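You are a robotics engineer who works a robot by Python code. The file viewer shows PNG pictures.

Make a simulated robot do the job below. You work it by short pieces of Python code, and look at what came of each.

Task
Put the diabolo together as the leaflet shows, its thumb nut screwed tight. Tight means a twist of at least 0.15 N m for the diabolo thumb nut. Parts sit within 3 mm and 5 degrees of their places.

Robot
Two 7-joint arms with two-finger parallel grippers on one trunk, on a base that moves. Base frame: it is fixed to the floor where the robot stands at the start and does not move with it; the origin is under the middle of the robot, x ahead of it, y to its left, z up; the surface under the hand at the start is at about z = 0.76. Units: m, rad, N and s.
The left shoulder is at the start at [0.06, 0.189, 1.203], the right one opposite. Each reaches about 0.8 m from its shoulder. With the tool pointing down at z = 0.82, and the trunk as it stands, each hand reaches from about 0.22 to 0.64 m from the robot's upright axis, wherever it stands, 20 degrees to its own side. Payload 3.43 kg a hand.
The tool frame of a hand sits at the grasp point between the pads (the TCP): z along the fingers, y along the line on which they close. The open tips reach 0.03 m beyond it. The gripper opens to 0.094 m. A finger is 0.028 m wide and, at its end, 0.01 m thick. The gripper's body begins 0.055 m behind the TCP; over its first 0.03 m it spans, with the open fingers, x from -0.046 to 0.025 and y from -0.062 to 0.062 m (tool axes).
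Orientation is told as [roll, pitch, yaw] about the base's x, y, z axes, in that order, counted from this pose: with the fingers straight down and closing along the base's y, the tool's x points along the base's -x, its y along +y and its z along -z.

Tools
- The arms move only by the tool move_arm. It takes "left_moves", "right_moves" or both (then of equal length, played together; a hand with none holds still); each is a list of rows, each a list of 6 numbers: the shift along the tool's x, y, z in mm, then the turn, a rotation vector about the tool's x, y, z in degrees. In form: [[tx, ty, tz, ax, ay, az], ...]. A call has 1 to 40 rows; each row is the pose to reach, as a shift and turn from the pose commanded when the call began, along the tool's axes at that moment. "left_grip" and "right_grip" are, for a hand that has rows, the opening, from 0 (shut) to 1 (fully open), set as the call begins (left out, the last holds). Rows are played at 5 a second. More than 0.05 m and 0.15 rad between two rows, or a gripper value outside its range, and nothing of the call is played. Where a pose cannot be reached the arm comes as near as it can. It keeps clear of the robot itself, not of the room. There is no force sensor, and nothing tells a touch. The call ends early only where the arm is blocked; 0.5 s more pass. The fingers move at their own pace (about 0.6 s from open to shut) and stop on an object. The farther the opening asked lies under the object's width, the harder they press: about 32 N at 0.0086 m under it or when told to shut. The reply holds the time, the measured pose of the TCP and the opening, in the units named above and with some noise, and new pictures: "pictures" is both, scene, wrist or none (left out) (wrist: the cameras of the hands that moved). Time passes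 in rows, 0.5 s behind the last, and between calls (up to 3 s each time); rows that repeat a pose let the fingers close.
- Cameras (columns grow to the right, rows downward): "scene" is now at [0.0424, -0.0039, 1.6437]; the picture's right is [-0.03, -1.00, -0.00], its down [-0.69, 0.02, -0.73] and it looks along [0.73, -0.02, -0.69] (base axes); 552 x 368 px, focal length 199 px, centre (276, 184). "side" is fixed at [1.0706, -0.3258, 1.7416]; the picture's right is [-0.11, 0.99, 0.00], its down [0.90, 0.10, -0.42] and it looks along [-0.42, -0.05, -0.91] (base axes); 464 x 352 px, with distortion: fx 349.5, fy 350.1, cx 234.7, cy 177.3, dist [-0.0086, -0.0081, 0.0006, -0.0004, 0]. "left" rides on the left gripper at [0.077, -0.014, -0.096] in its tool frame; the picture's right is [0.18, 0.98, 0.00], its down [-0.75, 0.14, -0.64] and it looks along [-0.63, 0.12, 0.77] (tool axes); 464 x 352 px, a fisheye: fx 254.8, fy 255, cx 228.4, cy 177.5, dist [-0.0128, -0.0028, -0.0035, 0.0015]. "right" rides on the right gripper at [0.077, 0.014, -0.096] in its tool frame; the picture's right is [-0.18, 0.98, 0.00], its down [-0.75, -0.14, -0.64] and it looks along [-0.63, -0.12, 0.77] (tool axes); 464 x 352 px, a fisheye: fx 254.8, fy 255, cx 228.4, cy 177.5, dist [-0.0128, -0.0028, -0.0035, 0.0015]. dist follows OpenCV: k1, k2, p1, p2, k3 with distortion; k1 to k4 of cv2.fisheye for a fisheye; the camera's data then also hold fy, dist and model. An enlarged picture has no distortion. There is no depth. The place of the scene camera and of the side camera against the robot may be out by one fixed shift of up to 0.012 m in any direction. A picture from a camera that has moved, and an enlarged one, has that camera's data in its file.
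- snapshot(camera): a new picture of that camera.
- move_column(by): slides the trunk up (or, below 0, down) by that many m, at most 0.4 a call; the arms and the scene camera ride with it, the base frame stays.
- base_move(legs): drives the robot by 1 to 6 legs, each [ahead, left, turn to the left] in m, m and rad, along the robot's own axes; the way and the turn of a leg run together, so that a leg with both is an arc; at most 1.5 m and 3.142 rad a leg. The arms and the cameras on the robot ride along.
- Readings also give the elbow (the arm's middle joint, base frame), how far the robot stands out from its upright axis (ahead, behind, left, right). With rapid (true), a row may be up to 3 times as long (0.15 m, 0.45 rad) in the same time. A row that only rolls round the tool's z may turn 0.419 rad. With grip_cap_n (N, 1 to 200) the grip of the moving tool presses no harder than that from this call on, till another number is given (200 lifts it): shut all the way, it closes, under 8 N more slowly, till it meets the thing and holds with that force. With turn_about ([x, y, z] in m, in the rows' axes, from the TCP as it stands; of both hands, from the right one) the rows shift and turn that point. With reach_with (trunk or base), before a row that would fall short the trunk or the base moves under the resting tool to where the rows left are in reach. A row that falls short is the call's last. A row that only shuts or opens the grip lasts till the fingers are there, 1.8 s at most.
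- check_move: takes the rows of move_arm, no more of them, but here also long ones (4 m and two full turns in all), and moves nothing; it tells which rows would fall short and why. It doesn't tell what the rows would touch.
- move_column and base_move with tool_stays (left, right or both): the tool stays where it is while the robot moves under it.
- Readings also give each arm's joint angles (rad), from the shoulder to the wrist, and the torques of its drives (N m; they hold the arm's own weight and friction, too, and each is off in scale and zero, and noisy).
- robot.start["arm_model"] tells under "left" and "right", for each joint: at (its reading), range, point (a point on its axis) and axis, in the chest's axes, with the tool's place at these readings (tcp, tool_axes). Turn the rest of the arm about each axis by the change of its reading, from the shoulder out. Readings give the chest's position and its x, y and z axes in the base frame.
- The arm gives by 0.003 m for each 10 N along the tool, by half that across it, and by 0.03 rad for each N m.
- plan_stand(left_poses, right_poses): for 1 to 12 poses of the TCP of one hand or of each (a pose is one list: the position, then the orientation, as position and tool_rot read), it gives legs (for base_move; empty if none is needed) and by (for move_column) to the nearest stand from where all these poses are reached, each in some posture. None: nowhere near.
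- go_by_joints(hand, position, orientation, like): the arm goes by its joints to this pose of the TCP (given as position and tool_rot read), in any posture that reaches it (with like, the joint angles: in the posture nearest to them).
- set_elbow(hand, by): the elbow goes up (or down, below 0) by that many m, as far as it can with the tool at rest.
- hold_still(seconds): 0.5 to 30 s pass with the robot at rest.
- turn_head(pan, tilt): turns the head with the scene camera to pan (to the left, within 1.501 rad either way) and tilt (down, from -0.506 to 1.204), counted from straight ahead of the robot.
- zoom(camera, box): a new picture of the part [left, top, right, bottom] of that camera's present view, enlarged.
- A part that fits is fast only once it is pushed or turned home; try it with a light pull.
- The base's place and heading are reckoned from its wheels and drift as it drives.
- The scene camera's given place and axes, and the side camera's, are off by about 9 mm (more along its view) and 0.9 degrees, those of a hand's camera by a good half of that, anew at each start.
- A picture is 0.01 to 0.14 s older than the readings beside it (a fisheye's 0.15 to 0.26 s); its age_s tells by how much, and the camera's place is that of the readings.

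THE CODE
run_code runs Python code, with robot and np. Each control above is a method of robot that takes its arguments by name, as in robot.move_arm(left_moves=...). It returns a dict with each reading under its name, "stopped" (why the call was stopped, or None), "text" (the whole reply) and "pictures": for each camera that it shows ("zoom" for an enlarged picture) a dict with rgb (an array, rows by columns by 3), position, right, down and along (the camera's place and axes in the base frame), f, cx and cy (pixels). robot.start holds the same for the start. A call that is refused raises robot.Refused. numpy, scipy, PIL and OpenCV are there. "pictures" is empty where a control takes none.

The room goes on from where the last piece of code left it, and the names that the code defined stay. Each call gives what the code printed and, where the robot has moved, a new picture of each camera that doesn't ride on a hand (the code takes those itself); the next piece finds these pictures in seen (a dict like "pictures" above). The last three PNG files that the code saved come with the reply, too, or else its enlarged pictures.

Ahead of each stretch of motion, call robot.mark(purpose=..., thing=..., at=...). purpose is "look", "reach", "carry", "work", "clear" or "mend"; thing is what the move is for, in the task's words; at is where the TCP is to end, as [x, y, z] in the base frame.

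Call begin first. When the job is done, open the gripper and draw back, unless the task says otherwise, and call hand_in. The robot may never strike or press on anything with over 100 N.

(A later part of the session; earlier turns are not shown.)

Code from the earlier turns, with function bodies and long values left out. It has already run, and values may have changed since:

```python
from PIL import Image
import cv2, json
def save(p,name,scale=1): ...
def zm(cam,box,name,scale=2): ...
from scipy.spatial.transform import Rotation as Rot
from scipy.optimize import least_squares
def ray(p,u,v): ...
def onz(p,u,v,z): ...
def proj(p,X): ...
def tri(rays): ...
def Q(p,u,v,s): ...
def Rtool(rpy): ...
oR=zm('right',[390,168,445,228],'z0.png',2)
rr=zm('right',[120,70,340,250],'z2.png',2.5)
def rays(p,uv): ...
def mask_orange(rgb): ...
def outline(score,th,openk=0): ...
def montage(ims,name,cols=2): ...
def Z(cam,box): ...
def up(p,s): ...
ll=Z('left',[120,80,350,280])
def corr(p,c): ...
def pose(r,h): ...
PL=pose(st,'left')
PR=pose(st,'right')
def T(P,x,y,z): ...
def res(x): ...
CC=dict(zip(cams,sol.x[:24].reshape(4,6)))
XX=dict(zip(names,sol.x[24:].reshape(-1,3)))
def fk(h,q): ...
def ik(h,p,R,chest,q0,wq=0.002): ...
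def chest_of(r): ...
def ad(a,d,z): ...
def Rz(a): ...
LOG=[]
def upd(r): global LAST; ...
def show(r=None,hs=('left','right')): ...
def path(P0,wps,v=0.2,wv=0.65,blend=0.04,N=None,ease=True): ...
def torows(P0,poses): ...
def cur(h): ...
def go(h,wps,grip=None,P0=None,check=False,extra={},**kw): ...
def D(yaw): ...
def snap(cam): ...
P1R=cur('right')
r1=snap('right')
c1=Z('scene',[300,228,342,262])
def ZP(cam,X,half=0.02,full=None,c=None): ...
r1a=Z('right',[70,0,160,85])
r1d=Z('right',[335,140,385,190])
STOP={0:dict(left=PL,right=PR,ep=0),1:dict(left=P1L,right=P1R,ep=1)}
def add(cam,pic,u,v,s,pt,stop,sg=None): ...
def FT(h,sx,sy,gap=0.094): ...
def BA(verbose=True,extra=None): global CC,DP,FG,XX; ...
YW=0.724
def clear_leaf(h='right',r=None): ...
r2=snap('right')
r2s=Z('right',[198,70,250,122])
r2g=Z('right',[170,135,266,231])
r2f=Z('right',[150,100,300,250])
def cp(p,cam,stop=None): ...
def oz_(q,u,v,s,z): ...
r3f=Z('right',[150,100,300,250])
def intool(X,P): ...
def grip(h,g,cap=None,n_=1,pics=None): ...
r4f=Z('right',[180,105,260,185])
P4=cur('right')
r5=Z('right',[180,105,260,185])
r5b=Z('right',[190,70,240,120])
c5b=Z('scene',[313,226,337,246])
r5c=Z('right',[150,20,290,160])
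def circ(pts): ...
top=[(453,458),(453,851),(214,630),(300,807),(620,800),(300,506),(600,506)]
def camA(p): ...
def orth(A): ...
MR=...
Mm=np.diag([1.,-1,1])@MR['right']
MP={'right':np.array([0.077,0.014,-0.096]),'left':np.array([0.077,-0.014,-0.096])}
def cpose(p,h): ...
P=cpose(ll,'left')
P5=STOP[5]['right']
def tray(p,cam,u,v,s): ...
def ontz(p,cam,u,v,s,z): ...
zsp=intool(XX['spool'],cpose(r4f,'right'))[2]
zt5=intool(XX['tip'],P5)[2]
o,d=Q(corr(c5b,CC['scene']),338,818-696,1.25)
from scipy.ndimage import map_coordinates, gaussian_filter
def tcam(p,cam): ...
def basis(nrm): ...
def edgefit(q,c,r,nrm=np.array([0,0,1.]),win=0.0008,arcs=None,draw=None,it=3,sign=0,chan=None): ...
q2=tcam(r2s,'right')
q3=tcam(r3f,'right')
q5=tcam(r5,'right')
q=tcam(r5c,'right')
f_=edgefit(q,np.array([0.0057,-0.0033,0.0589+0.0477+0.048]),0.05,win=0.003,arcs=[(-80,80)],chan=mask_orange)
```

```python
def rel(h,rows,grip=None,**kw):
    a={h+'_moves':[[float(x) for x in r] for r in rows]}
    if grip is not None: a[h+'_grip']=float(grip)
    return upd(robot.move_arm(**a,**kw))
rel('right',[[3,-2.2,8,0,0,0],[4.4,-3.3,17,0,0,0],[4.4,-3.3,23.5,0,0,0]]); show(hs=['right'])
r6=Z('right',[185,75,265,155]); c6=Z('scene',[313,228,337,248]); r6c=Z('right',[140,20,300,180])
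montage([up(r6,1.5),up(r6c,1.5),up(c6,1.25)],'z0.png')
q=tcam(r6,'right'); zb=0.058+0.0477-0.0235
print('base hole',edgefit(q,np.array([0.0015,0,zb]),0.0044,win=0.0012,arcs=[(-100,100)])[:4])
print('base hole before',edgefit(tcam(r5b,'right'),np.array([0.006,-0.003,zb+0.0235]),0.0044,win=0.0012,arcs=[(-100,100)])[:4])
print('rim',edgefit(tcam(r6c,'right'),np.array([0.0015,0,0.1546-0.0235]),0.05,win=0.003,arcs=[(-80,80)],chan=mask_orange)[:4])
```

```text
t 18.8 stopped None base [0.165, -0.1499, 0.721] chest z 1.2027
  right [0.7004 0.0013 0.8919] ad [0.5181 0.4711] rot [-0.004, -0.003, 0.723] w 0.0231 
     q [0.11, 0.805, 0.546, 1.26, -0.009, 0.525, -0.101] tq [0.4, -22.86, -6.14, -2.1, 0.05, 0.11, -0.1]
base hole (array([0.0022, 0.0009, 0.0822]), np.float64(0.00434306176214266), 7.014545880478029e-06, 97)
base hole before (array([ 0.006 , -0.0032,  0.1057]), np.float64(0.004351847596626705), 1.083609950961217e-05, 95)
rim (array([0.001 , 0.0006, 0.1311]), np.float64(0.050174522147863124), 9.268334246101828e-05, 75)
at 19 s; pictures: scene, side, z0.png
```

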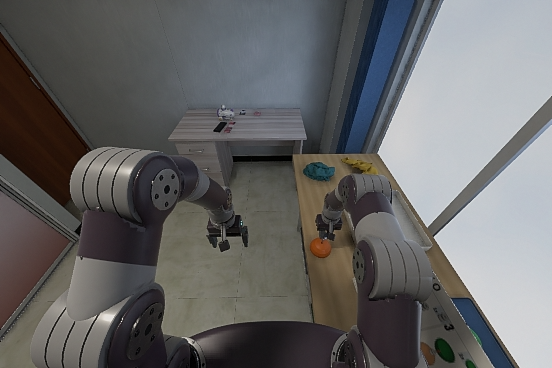

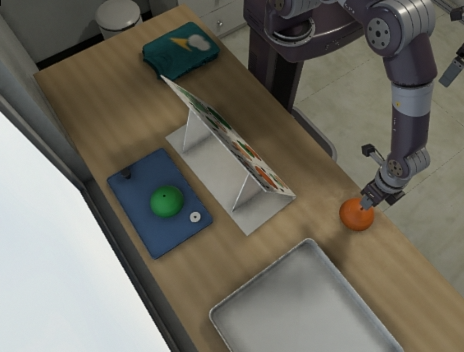

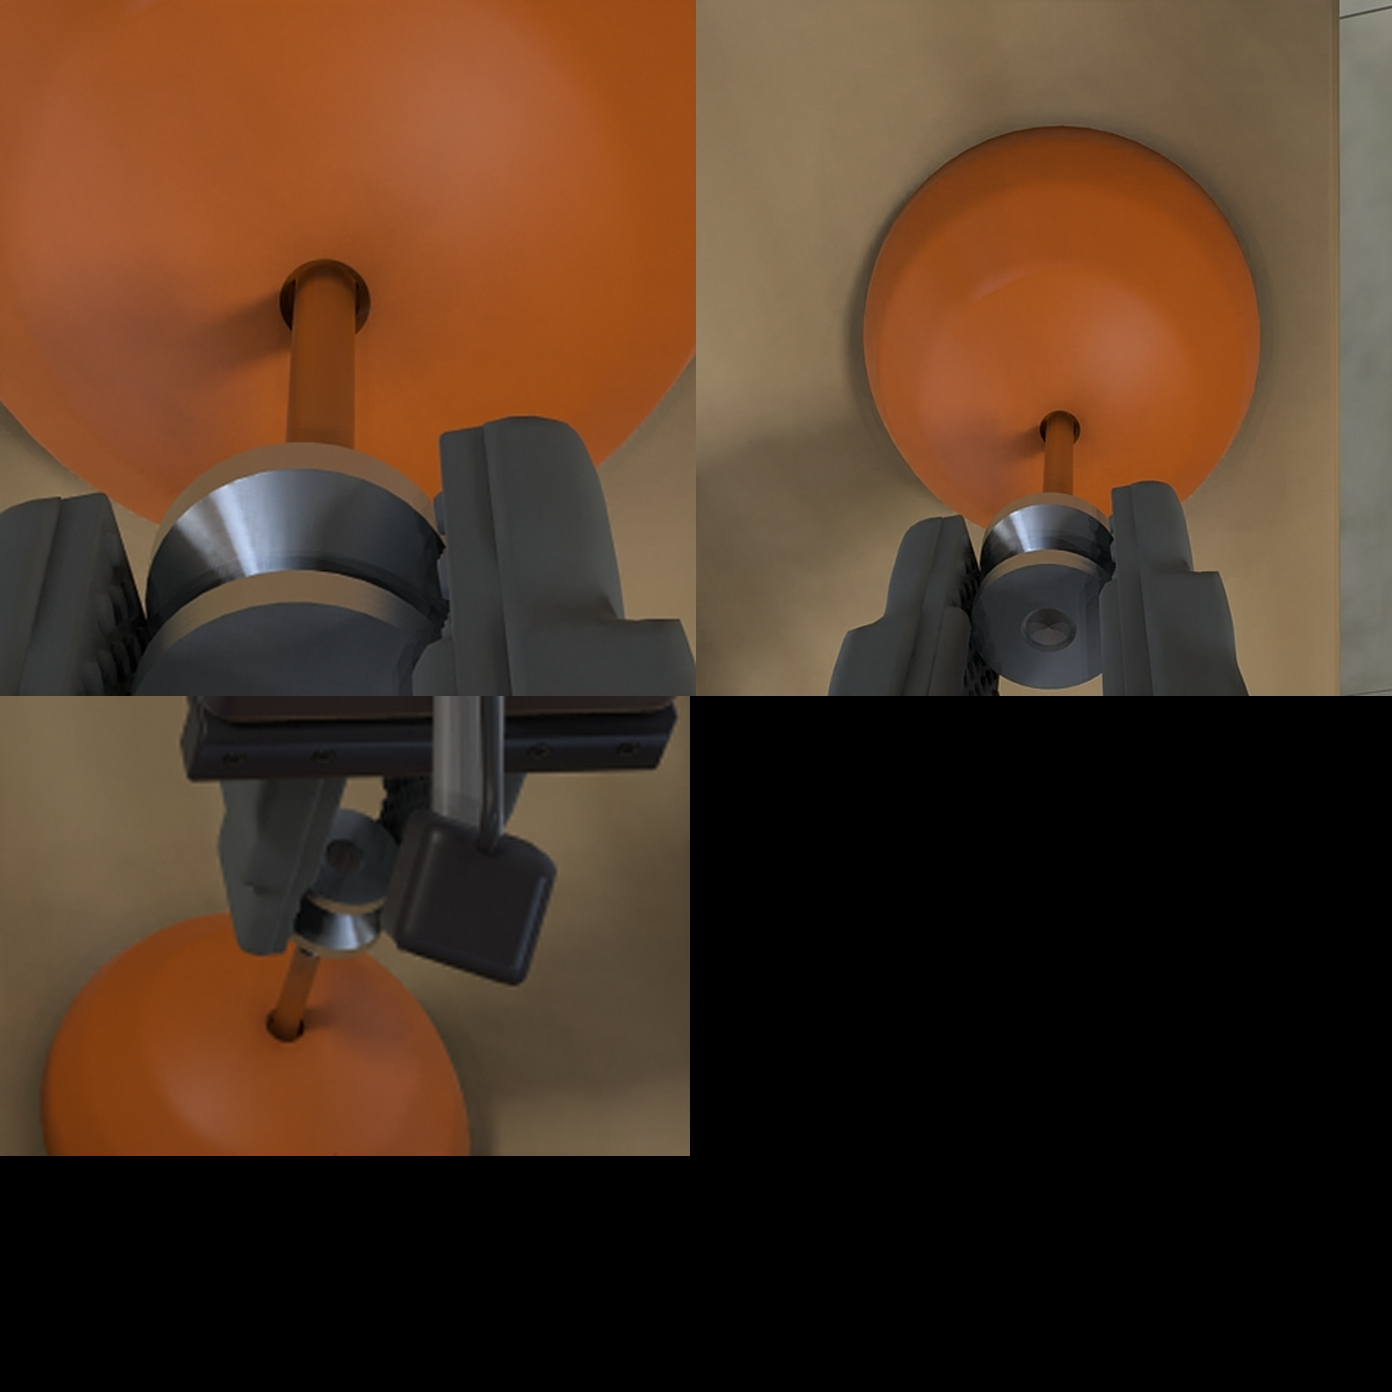

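```python
def orange_in_tool(zguess,xy=(0.0015,0),cam='right',box=[140,20,300,200],arcs=[(-80,80)]):
    p=Z(cam,box); q=tcam(p,cam); z=zguess; c=np.r_[xy,z]
    for _ in range(2):
        c,r,rms,n_,_p=edgefit(q,c,0.0502,win=0.003,arcs=arcs,chan=mask_orange)
        c=q['position']+(c-q['position'])*0.0503/r
    return c,rms,n_,p
rel('right',[[0.4,0.7,1.5,0,0,0],[0.4,0.7,4,0,0,0],[0.4,0.7,7,0,0,0],[0.4,0.7,10,0,0,0]]); show(hs=['right'])
c_,rms,n_,p=orange_in_tool(0.1217); print(c_,rms,n_)
r7=Z('right',[180,105,260,185]); q=tcam(r7,'right'); print('spool',edgefit(q,np.array([0.0012,0,0.0116]),0.012)[:4])
montage([up(r7,1.5),up(p,1.5)],'z0.png')
```

```text
t 20.1 stopped None base [0.165, -0.1499, 0.721] chest z 1.2027
  right [0.6986 0.0022 0.8814] ad [0.5174 0.4692] rot [-0.004, -0.001, 0.723] w 0.0231 
     q [0.106, 0.829, 0.552, 1.248, -0.01, 0.511, -0.099] tq [0.43, -23.3, -5.85, -1.99, 0.1, -0.12, -0.11]
[ 0.0011 -0.0008  0.1213] 0.00011172671467724994 75
spool (array([ 0.0012, -0.0001,  0.0116]), np.float64(0.012071612149172427), 4.270181706069425e-05, 116)
at 20 s; pictures: scene, side, z0.png
```

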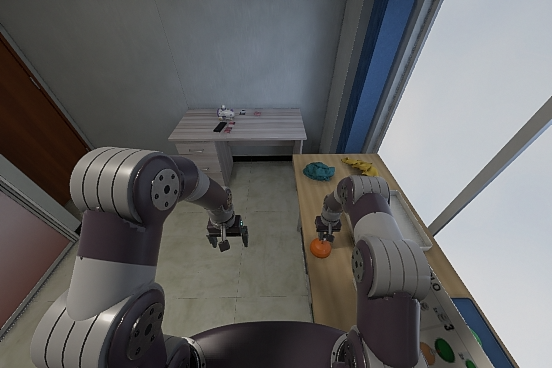

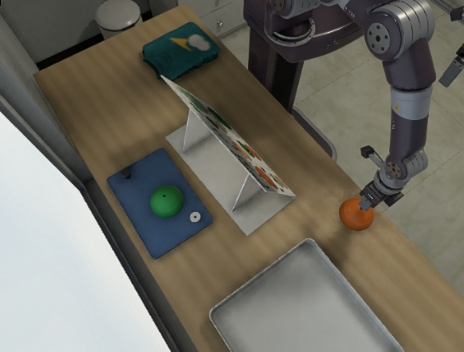

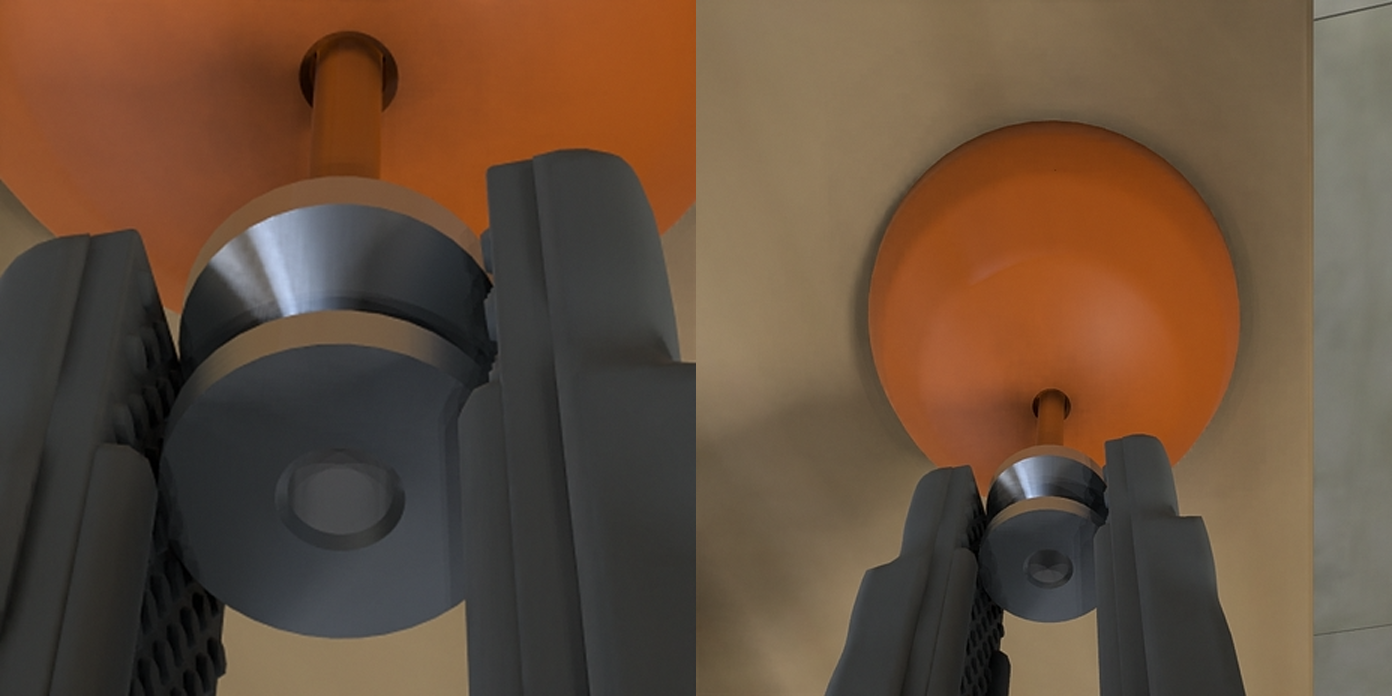

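```python
rel('right',[[0,-0.3,5,0,0,0],[0,-0.4,14,0,0,0],[0,-0.4,24,0,0,0],[0,-0.4,33,0,0,0],[0,-0.4,39,0,0,0],[0,-0.4,41.5,0,0,0]]); show(hs=['right'])
c_,rms,n_,p=orange_in_tool(0.081,box=[120,20,320,220]); print(c_,rms,n_)
r8=Z('right',[180,105,260,185]); q=tcam(r8,'right'); print('spool',edgefit(q,np.array([0.0012,0,0.0116]),0.012)[:4])
montage([up(r8,1.5),up(p,1.5)],'z0.png')
```

```text
t 21.6 stopped None base [0.165, -0.1499, 0.721] chest z 1.2027
  right [ 0.6998 -0.0001  0.8402] ad [0.5167 0.4717] rot [-0.004, -0.003, 0.723] w 0.0231 
     q [0.11, 0.948, 0.553, 1.171, -0.01, 0.466, -0.101] tq [0.53, -21.96, -5.35, -1.87, 0.07, -0.11, -0.11]
[0.0011 0.0003 0.0804] 9.575639698974248e-05 72
spool (array([ 0.0012, -0.0001,  0.0116]), np.float64(0.01207433894386408), 3.982868772170725e-05, 105)
at 22 s; pictures: scene, side, z0.png
```

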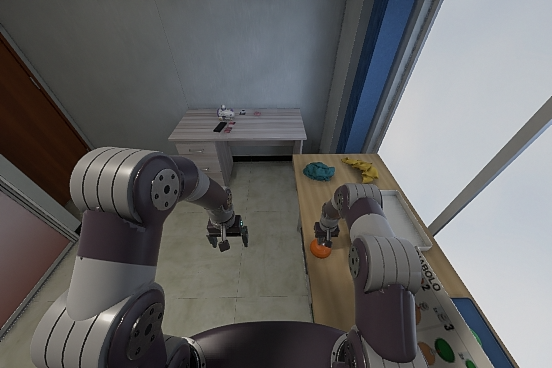

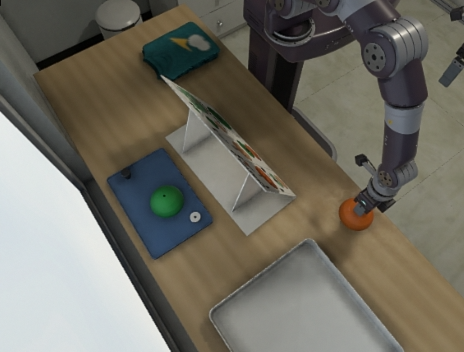

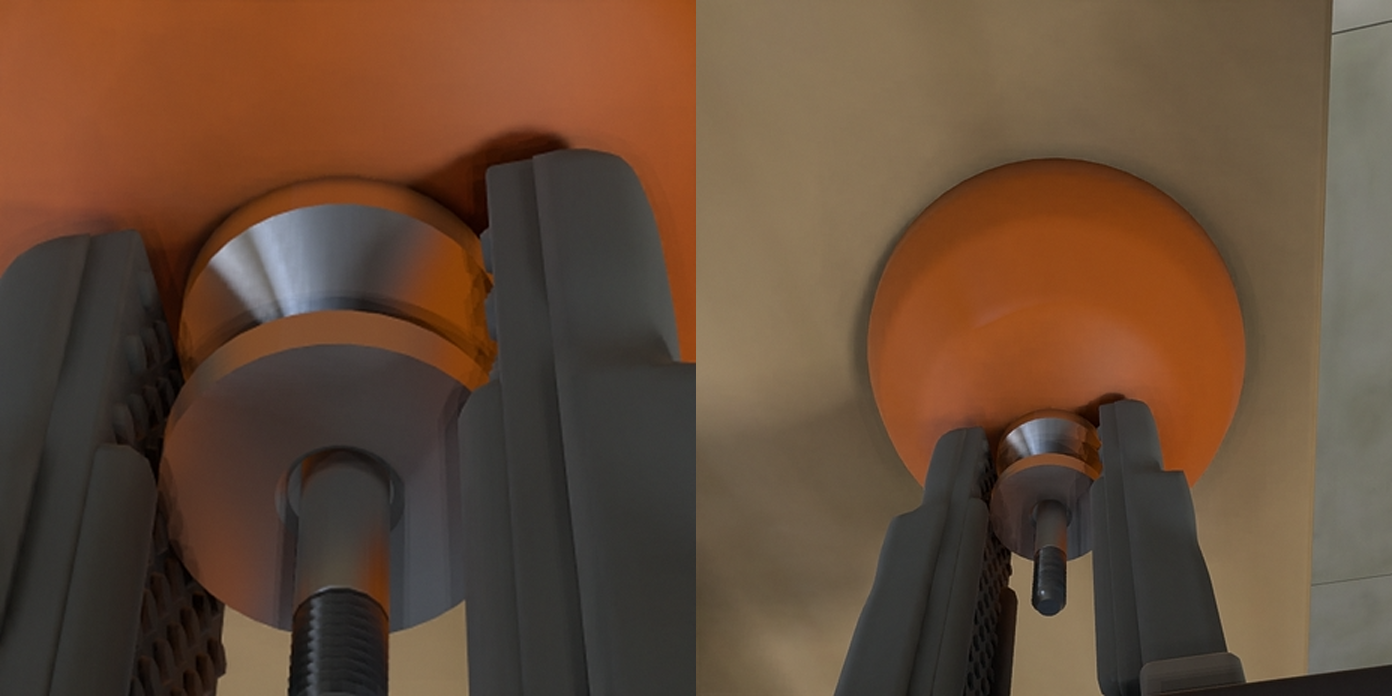

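```python
def mask_green(rgb):
    x=rgb.astype(float); return (x[...,1]-x[...,2])/(x[...,1]+x[...,2]+6)
def hull(q,c,top,hs):
    o,d=rays(q,c); return np.array([np.min(np.linalg.norm((o+d*((top[2]-h-o[2])/d[:,2])[:,None])[:,:2]-top[:2],axis=1)) for h in hs])
hs=np.arange(0.052,0.009,-0.002); tab=[]
q=cp(r2g,'right',2); c=outline(mask_green(r2g['rgb']),0.05,21); top_=onz(q,333/1.5,(1243-696)/1.5,XX['green'][2])
tab.append(hull(q,c[c[:,0]>100],top_,hs))
q=cp(r1a,'right',1); c=outline(mask_green(r1a['rgb']),0.05,21); top_=onz(q,255/1.5,309/1.5,XX['green'][2]); tab.append(hull(q,c,top_,hs))
q=corr(oR,CC['right']); c=outline(mask_orange(oR['rgb']),0.33,81); o,d=Q(q,473,528,2); top_=o+d*np.linalg.norm(XX['base']-o); tab.append(hull(q,c,top_,hs))
q=corr(c1,CC['scene']); c=outline(mask_orange(c1['rgb']),0.33,81); top_=onz(q,430/1.5,241/1.5,XX['base'][2]); tab.append(hull(q,c[np.abs(c[:,0]-275)>50],top_,hs))
print(np.round(np.c_[hs,np.array(tab).T]*1000,1))
lz=Z('scene',[420,300,480,368]); save(lz,'z0.png',2)
```

```text
[[52.  46.9 47.7 43.5 47.4]
 [50.  48.1 48.  46.4 48.5]
 [48.  49.3 48.2 49.3 49.4]
 [46.  49.5 48.6 49.1 49.3]
 [44.  49.3 48.8 49.  49.2]
 [42.  49.2 48.8 48.8 49. ]
 [40.  49.  48.6 48.6 48.8]
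 [38.  48.5 48.  48.2 48.2]
 [36.  47.9 47.4 47.4 47.6]
 [34.  47.1 46.8 46.7 46.8]
 [32.  46.4 46.2 45.9 46.1]
 [30.  45.6 45.5 45.1 45.3]
 [28.  44.8 44.7 44.3 44.5]
 [26.  44.1 43.9 43.6 43.7]
 [24.  43.2 43.1 42.7 42.8]
 [22.  42.  42.1 41.3 41.5]
 [20.  40.4 40.9 39.6 40.2]
 [18.  38.7 39.7 38.  38.9]
 [16.  37.1 38.5 36.3 37.7]
 [14.  35.4 37.2 34.6 36.4]
 [12.  33.7 36.  31.2 35.2]
 [10.  31.9 34.7 27.5 33.9]]
at 22 s; pictures: z0.png
```

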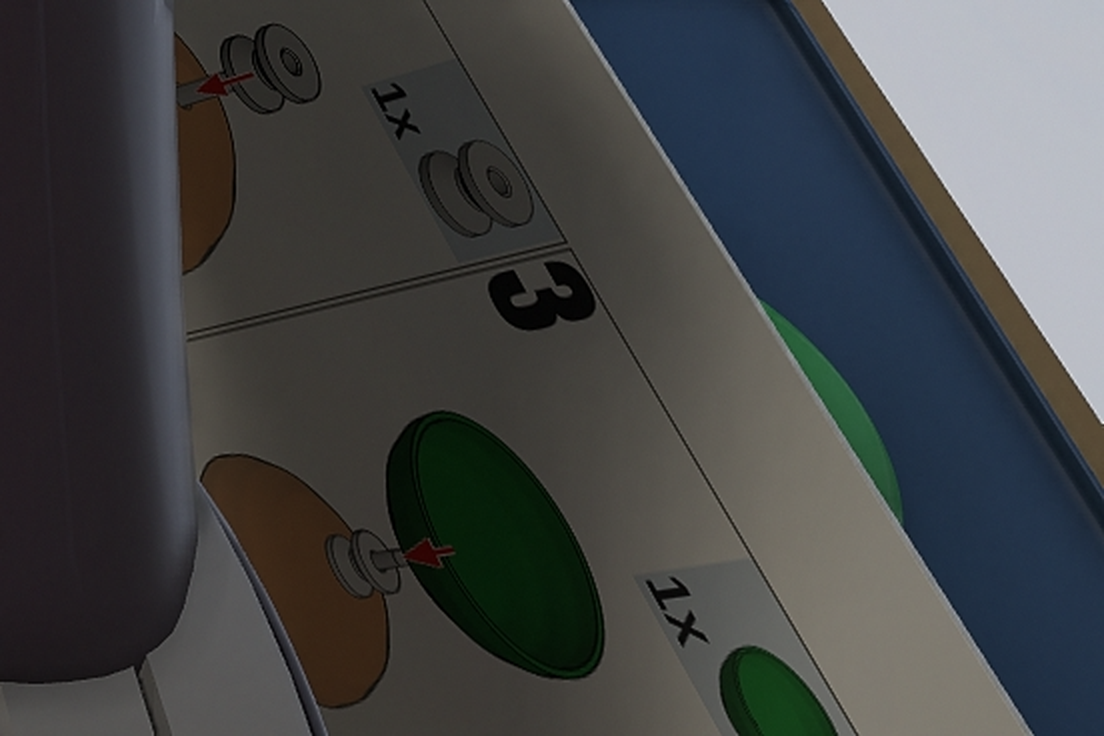

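```python
def hand_pts(h,gap=0.094):
    s=1 if h=='right' else -1; P=[]
    for x in(-.014,.014):
        for y in(-gap/2-.012,-gap/2,gap/2,gap/2+.012): P+=[[x,y,.03],[x,y*1.1,-.02]]
    for x in(-.046,.025):
        for y in(-.07,0,.07): P+=[[x,y,-.055],[x,y,-.11]]
    for dx in(-.015,.03):
        for dy in(-.022,.022):
            for dz in(-.03,.015): P.append([.077+dx,s*.014+dy,-.096+dz])
    return np.array(P)
def leaf_dist(X):
    B=XX['BL'];u=XX['BR']-B;v=XX['TL']-B;X=np.atleast_2d(X)-B
    a=np.clip(X@u/(u@u),0,1);b=np.clip(X@v/(v@v),0,1)
    return np.linalg.norm(X-np.outer(a,u)-np.outer(b,v),axis=1).min()
def leaf_clear(h,poses,extra=None,gap=0.094):
    H=hand_pts(h,gap); H=H if extra is None else np.r_[H,extra]
    return np.round([leaf_dist(p+H@R.T) for p,R in poses],3)
BIAS=np.array([0,-0.0028,-0.0019])   # reading = camera-frame place + BIAS
G=XX['green']+BIAS; p0=cur('right')[0]
wps=[(p0+[0,0,0.12],D(YW)),(ad(0.37,0.63,1.105),D(YW)),(ad(0.185,0.86,1.105),D(YW)),(np.r_[G[:2],1.02],D(YW)),(np.r_[G[:2],G[2]+0.03+0.008],D(YW))]
ps=path(cur('right'),wps); print(leaf_clear('right',ps),len(ps))
rows=[[0,0,0,0,0,0]]+torows(cur('right'),ps)
print(robot.check_move(right_moves=rows)['text'])
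robot.mark(purpose='clear',thing='spool',at=list(map(float,wps[0][0])))
```

```text
[0.144 0.151 0.162 0.164 0.151 0.129 0.107 0.087 0.07  0.059 0.05  0.048
 0.054 0.061 0.049 0.049 0.061 0.076 0.086 0.097 0.099 0.095 0.095 0.099
 0.111 0.115] 26
every row is in reach
at 22 s; pictures: scene, side
```

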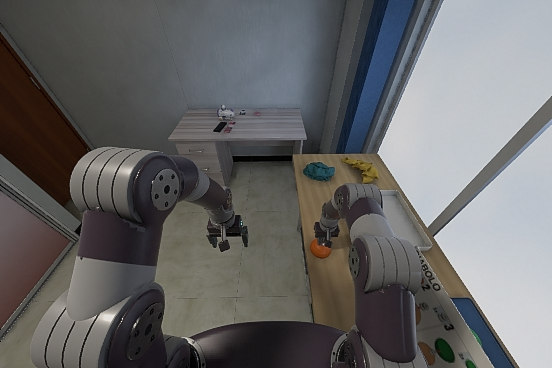

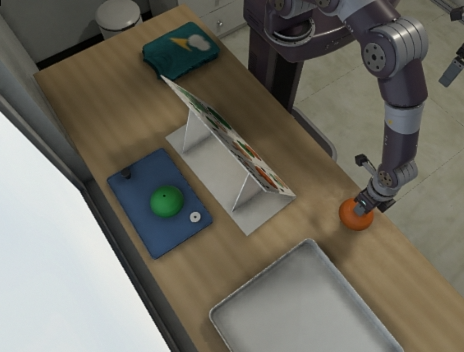

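```python
rel('right',[[0,0,0,0,0,0],[0,0,-1,0,0,0],[0,0,-15,0,0,0],[0,0,-45,0,0,0]],grip=1.0,grip_cap_n=200)
robot.mark(purpose='reach',thing='green cup',at=[float(G[0]),float(G[1]),0.81])
go('right',wps); show(hs=['right']); print(clear_leaf())
r9=Z('right',[120,40,330,250]); save(r9,'z0.png',2)
s9=Z('side',[130,160,215,225]); save(s9,'z1.png',2)
c9=Z('scene',[300,228,342,262]); save(c9,'z2.png',1.5)
q=tcam(r9,'right'); P9=cpose(r9,'right'); gt=intool(XX['green'],P9); print(gt)
print('rim',edgefit(q,gt+[0,0,0.048],0.05,win=0.003,arcs=[(-75,75)],chan=mask_green)[:4])
r9h=Z('right',[195,95,255,155]); print('hole',edgefit(tcam(r9h,'right'),gt,0.0043,win=0.001)[:4])
```

```text
t 28.7 stopped None base [0.165, -0.1499, 0.721] chest z 1.2032
  right [ 0.7174 -0.5592  0.8511] ad [0.1529 0.8965] rot [-0.002, -0.001, 0.724] w 0.0938 
     q [1.396, 1.063, 0.438, 1.016, 0.0, 0.621, -1.396] tq [0.27, -25.58, -6.04, -2.25, 0.03, -0.11, -0.08]
0.14255393439134814
[0.0001 0.0018 0.0378]
rim (array([0.0002, 0.0022, 0.0858]), np.float64(0.049735157730143864), 0.00011167325558428175, 70)
hole (array([0.0015, 0.0022, 0.0378]), np.float64(0.004091098229164019), 6.778030020494493e-05, 123)
at 29 s; pictures: scene, side, z0.png, z1.png, z2.png
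```

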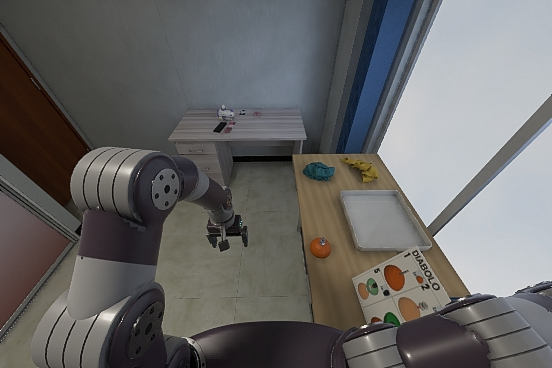

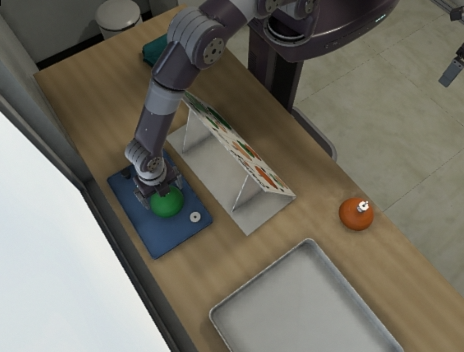

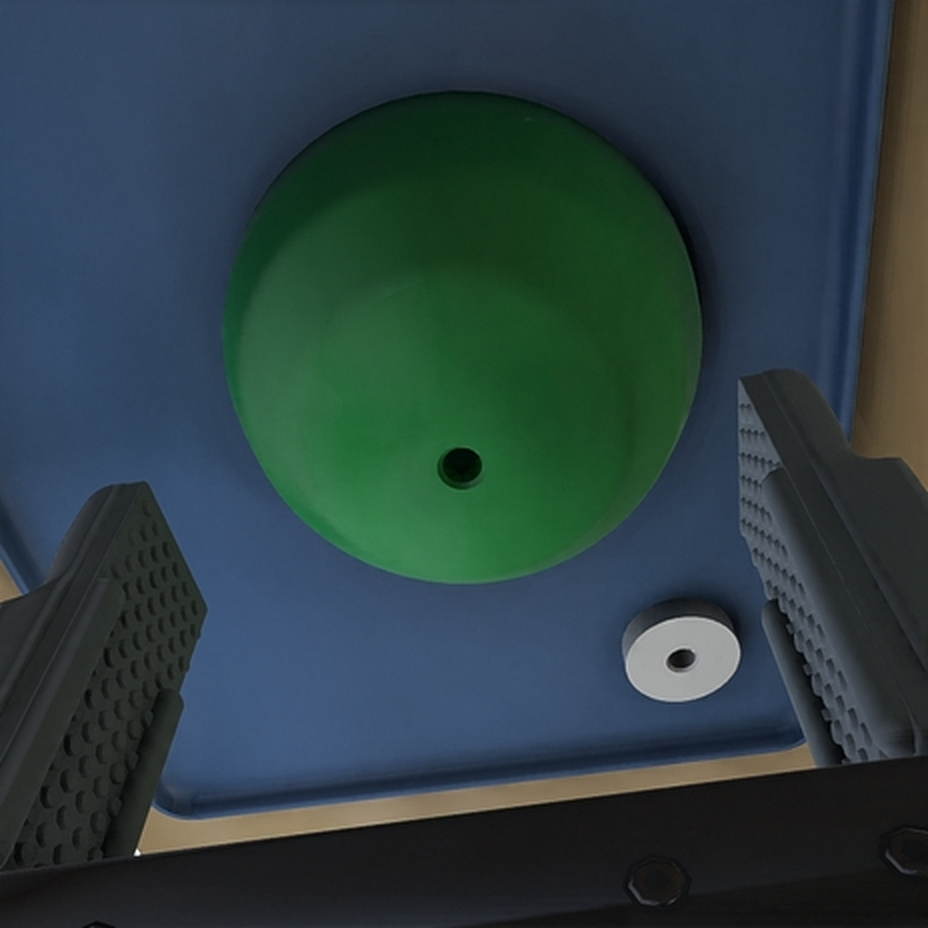

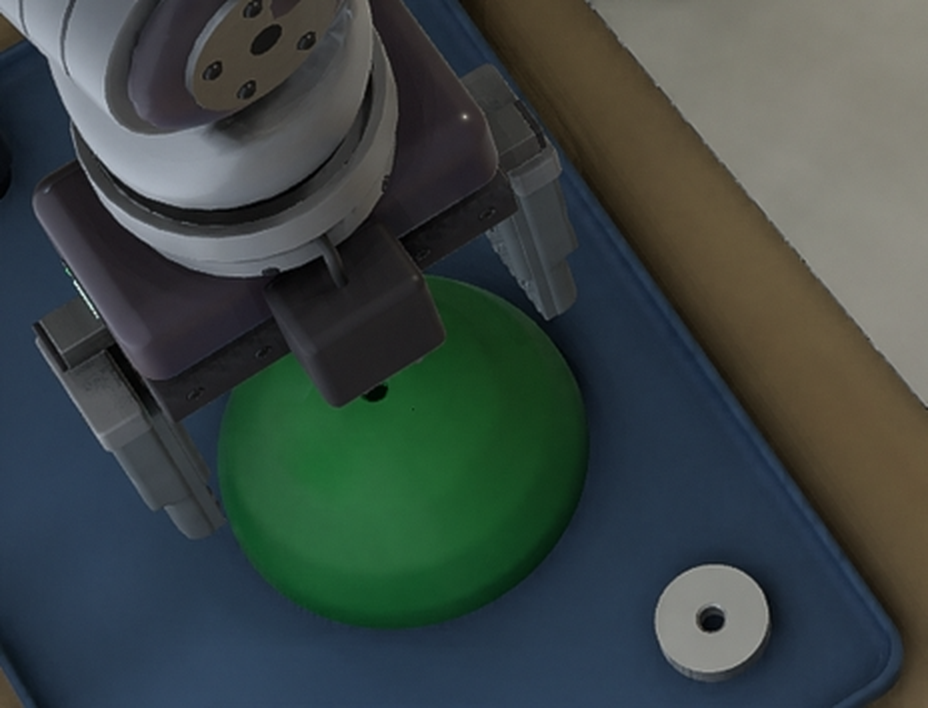

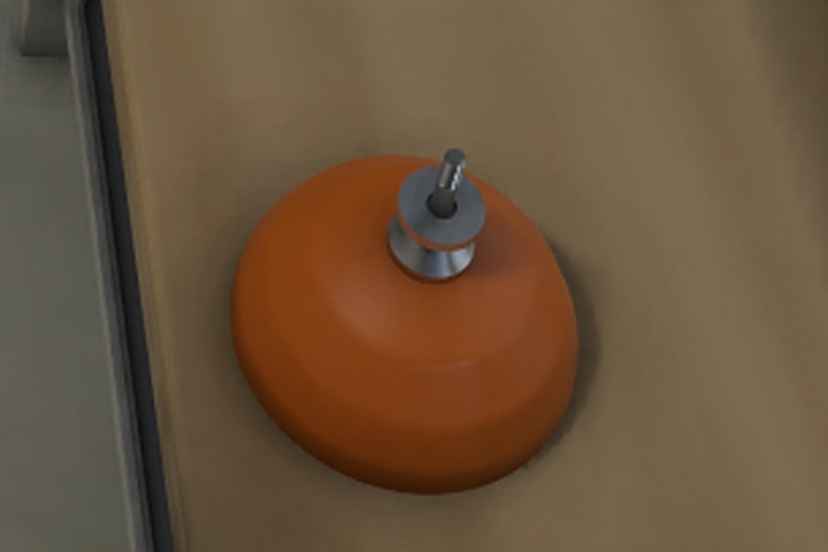

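```python
rel('right',[[0.5,1.5,6,0,0,0],[0.7,2.3,18,0,0,0],[0.7,2.3,29,0,0,0],[0.7,2.3,37,0,0,0],[0.7,2.3,41.5,0,0,0]]); show(hs=['right'])
def green_in_right(zt=-0.002,draw=False):
    p=Z('right',[100,40,350,290]); q=tcam(p,'right'); im=up(p,2)
    f1=edgefit(q,np.array([0.0,0,zt+0.048]),0.05,win=0.003,arcs=[(-65,65)],chan=mask_green,draw=im)
    h=Z('right',[190,140,260,210]); f2=edgefit(tcam(h,'right'),np.array([0.0,0,zt]),0.0043,win=0.0015)
    print('rim',f1[:4],'\nhole',f2[:4]); return p,h,im
p,h_,im=green_in_right(); Image.fromarray(im).save('z0.png')
s10=Z('side',[135,170,203,222]); save(s10,'z1.png',2)
```

```text
t 30.3 stopped None base [0.165, -0.1499, 0.721] chest z 1.2032
  right [ 0.7145 -0.5585  0.8082] ad [0.1512 0.894 ] rot [-0.002, -0.001, 0.724] w 0.0938 
     q [1.396, 1.185, 0.429, 0.939, 0.0, 0.585, -1.398] tq [0.29, -25.68, -5.9, -2.32, 0.03, -0.09, -0.11]
rim (array([-0.0012,  0.0002,  0.046 ]), np.float64(0.05058520001228877), 9.590691201365901e-05, 62) 
hole (array([-0.0004, -0.0001, -0.002 ]), np.float64(0.004254967777210348), 8.736242271636039e-05, 125)
at 30 s; pictures: scene, side, z0.png, z1.png
```

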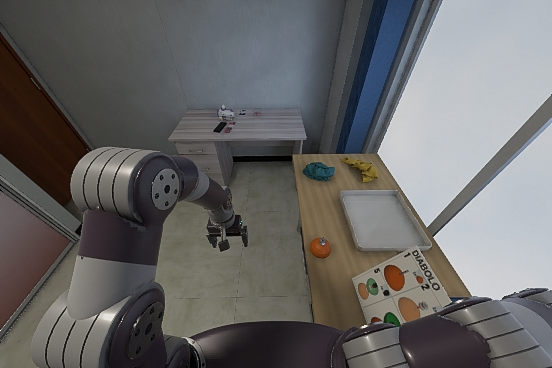

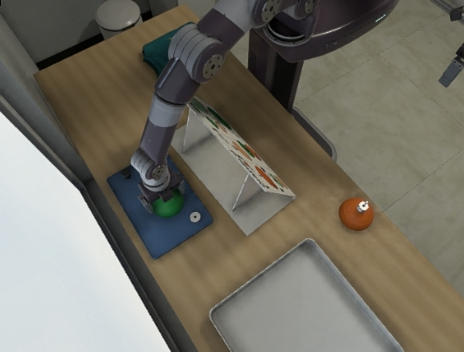

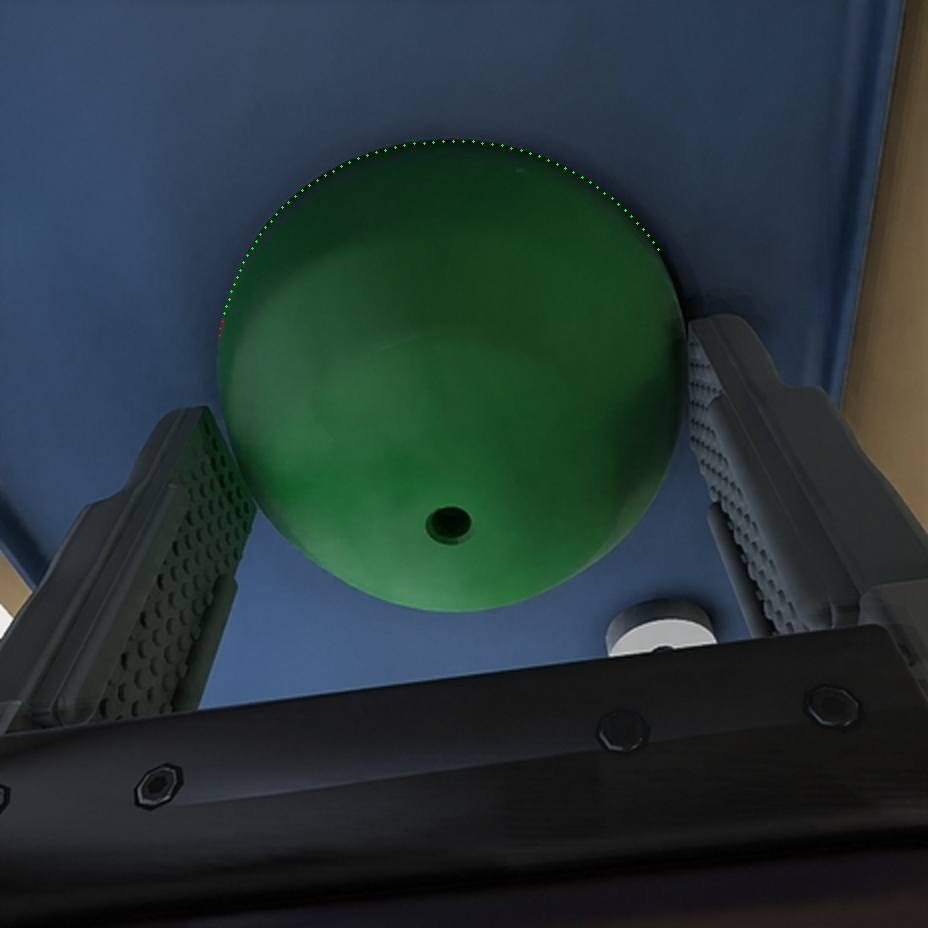

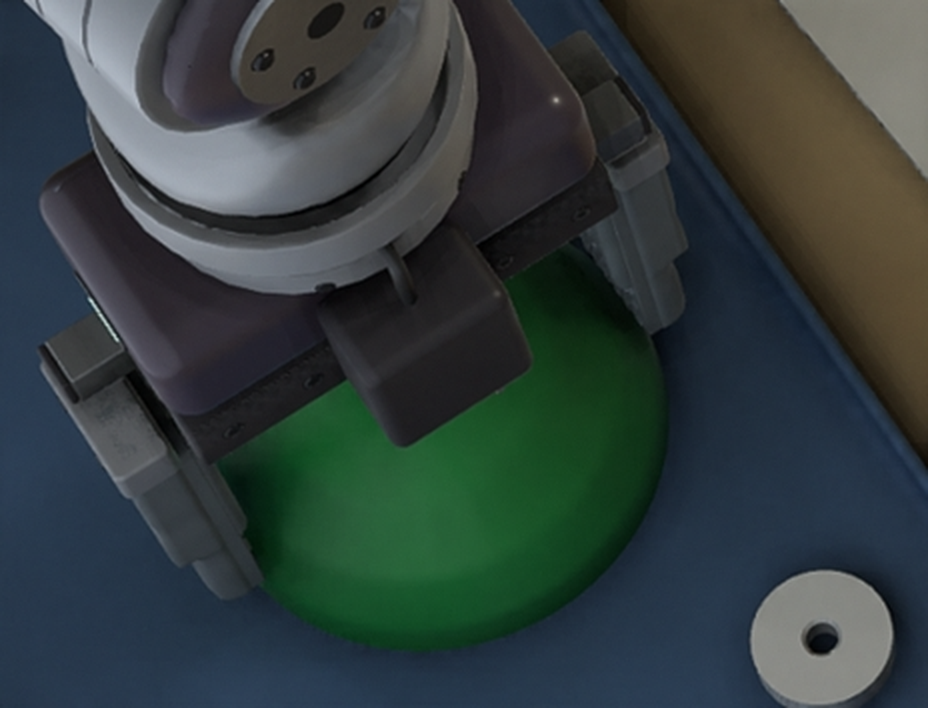

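```python
rel('right',[[0,0,2,0,0,0]]); 
grip('right',0.0,cap=12); show(hs=['right']); green_in_right(-0.004)
robot.mark(purpose='carry',thing='green cup',at=[0.47,0.05,1.03])
rel('right',[[0,0,-4,0,0,0],[0,0,-12,0,0,0],[0,0,-18,0,0,0]]); show(hs=['right'])
p,h_,im=green_in_right(-0.004); Image.fromarray(im).save('z0.png')
s10=Z('side',[135,165,203,217]); save(s10,'z1.png',2)
```

```text
t 31.6 stopped None base [0.165, -0.1499, 0.723] chest z 1.2032
  right [ 0.715  -0.5589  0.8081] ad [0.1513 0.8947] rot [-0.002, 0.001, 0.724] w 0.0925 
     q [1.396, 1.194, 0.424, 0.93, -0.002, 0.59, -1.396] tq [0.84, -23.52, -5.36, -1.97, -0.07, -0.09, -0.08]
rim (array([-0.0008,  0.0002,  0.044 ]), np.float64(0.050086159315764246), 9.833063485026624e-05, 61) 
hole (array([ 0.0004,  0.    , -0.004 ]), np.float64(0.004199545669043585), 8.303859014197339e-05, 125)
t 32.7 stopped None base [0.165, -0.1499, 0.721] chest z 1.2032
  right [ 0.7145 -0.5582  0.8253] ad [0.1514 0.8938] rot [0.0, 0.004, 0.724] w 0.0915 
     q [1.395, 1.134, 0.435, 0.972, -0.005, 0.599, -1.391] tq [0.11, -24.83, -6.25, -2.49, 0.05, 0.1, -0.12]
rim (array([0.0061, 0.0021, 0.044 ]), np.float64(0.04602675963209764), 0.00010065328651284424, 62) 
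hole (array([-0.001 , -0.0007, -0.004 ]), np.float64(0.0043415187498778065), 0.00011476865174666313, 50)
at 34 s; pictures: scene, side, z0.png, z1.png
```

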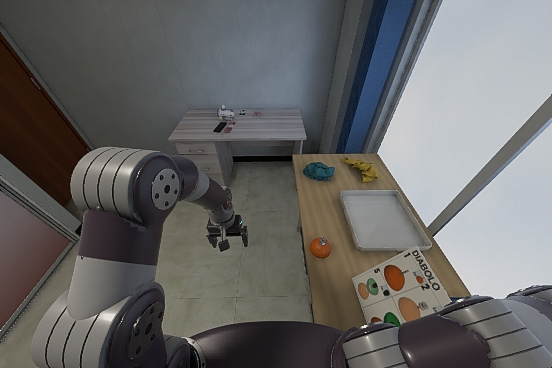

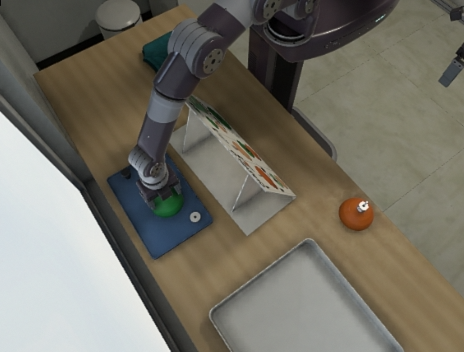

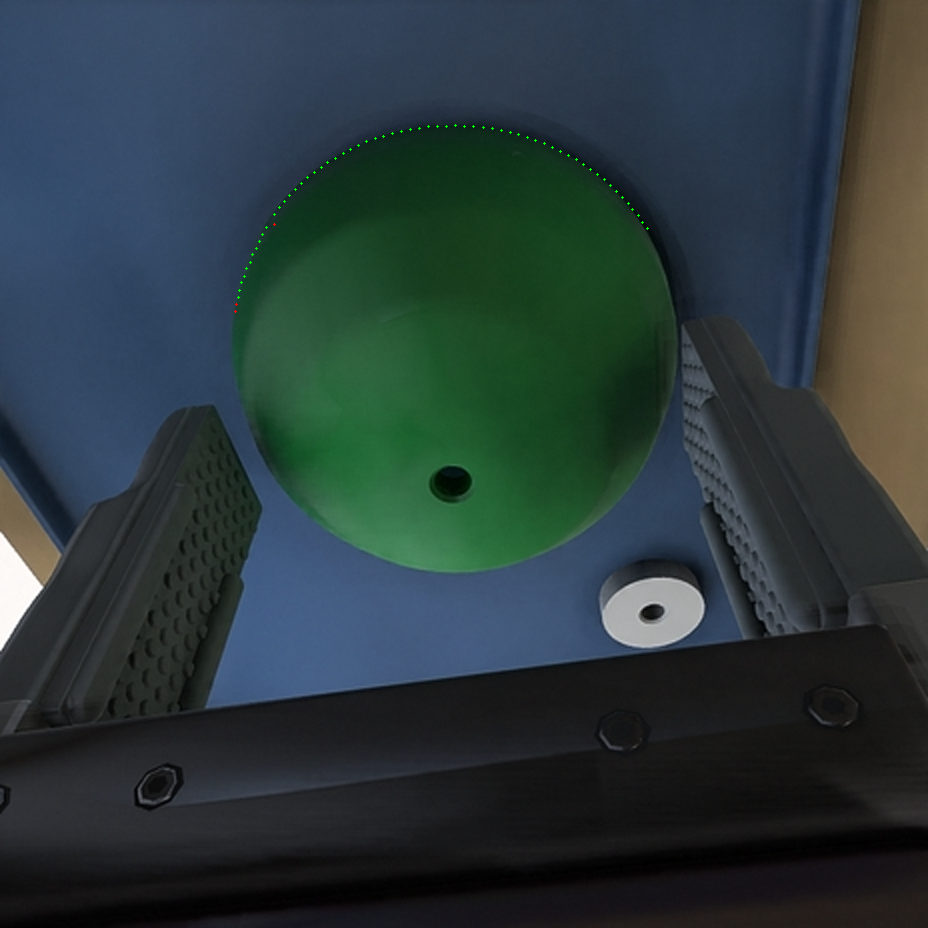

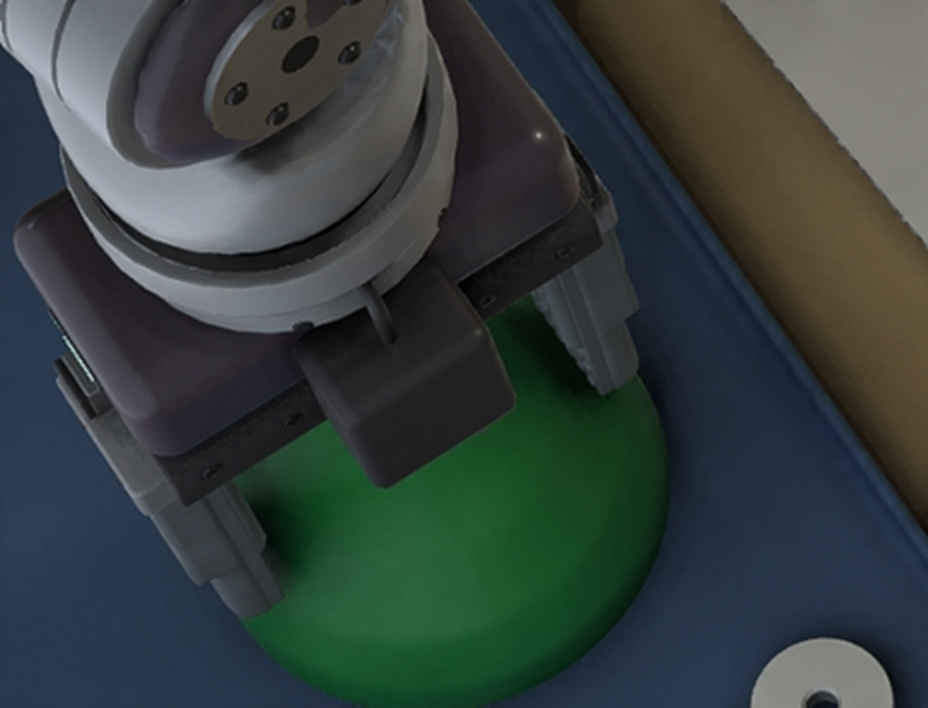

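```python
print(LOG[-2]['text']); print(LOG[-1]['text'])
p=Z('right',[100,40,350,290]); save(p,'z0.png',2); print(p['age_s'],cpose(p,'right'))
s10=Z('side',[135,170,203,222]); save(s10,'z1.png',2)
```

```text
time: 31.6
left_position: [0.3737, 0.2043, 1.043]
left_tool_rot: [0.002, 0.002, 0.725]
left_gripper_width: 0.0939
left_joint angles: [-0.171, 0.267, 0.384, 1.941, 0.0, 0.552, 0.171]
left_joint torques: [-0.44, -9.94, -4.34, -4.0, -0.11, -0.08, 0.12]
left_elbow: [0.2266, 0.1165, 1.4598]
right_position: [0.715, -0.5589, 0.8081]
right_tool_rot: [-0.002, 0.001, 0.724]
right_gripper_width: 0.0925
right_joint angles: [1.396, 1.194, 0.424, 0.93, -0.002, 0.59, -1.396]
right_joint torques: [0.84, -23.52, -5.36, -1.97, -0.07, -0.09, -0.08]
right_elbow: [0.5734, -0.4419, 1.2185]
right joints allow a turn about the tool's z of: [4.363, -1.571]
trunk travel left (down, up): [-0.775, 0.215]
robot x, y, heading: [0.165, -0.1499, 0.723]
stands out: [0.44, 0.23, 0.263, 0.729]
chest position: [0.1665, -0.1546, 1.2032]
chest axes: [[0.7495, 0.662, -0.0008], [-0.662, 0.7495, 0.0013], [0.0015, -0.0005, 1.0]]
head pan, tilt: [-0.026, 0.757]
time: 32.7
left_position: [0.3738, 0.2041, 1.0431]
left_tool_rot: [0.003, 0.003, 0.722]
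left_gripper_width: 0.0939
left_joint angles: [-0.171, 0.267, 0.384, 1.941, 0.0, 0.552, 0.171]
left_joint torques: [-0.1, -9.94, -4.32, -3.99, -0.11, -0.07, 0.12]
left_elbow: [0.2266, 0.1165, 1.4598]
right_position: [0.7145, -0.5582, 0.8253]
right_tool_rot: [0.0, 0.004, 0.724]
right_gripper_width: 0.0915
right_joint angles: [1.395, 1.134, 0.435, 0.972, -0.005, 0.599, -1.391]
right_joint torques: [0.11, -24.83, -6.25, -2.49, 0.05, 0.1, -0.12]
right_elbow: [0.575, -0.4442, 1.2375]
right joints allow a turn about the tool's z of: [4.363, -1.571]
trunk travel left (down, up): [-0.775, 0.215]
robot x, y, heading: [0.165, -0.1499, 0.721]
stands out: [0.44, 0.23, 0.263, 0.728]
chest position: [0.1667, -0.155, 1.2032]
chest axes: [[0.7496, 0.6619, -0.0007], [-0.6619, 0.7496, 0.0017], [0.0017, -0.0008, 1.0]]
head pan, tilt: [-0.026, 0.757]
0.172 (array([ 0.7151, -0.5567,  0.8263]), array([[-0.7499, -0.6615, -0.0063],
       [-0.6615,  0.75  , -0.0007],
       [ 0.0052,  0.0036, -1.    ]]))
at 34 s; pictures: z0.png, z1.png
```

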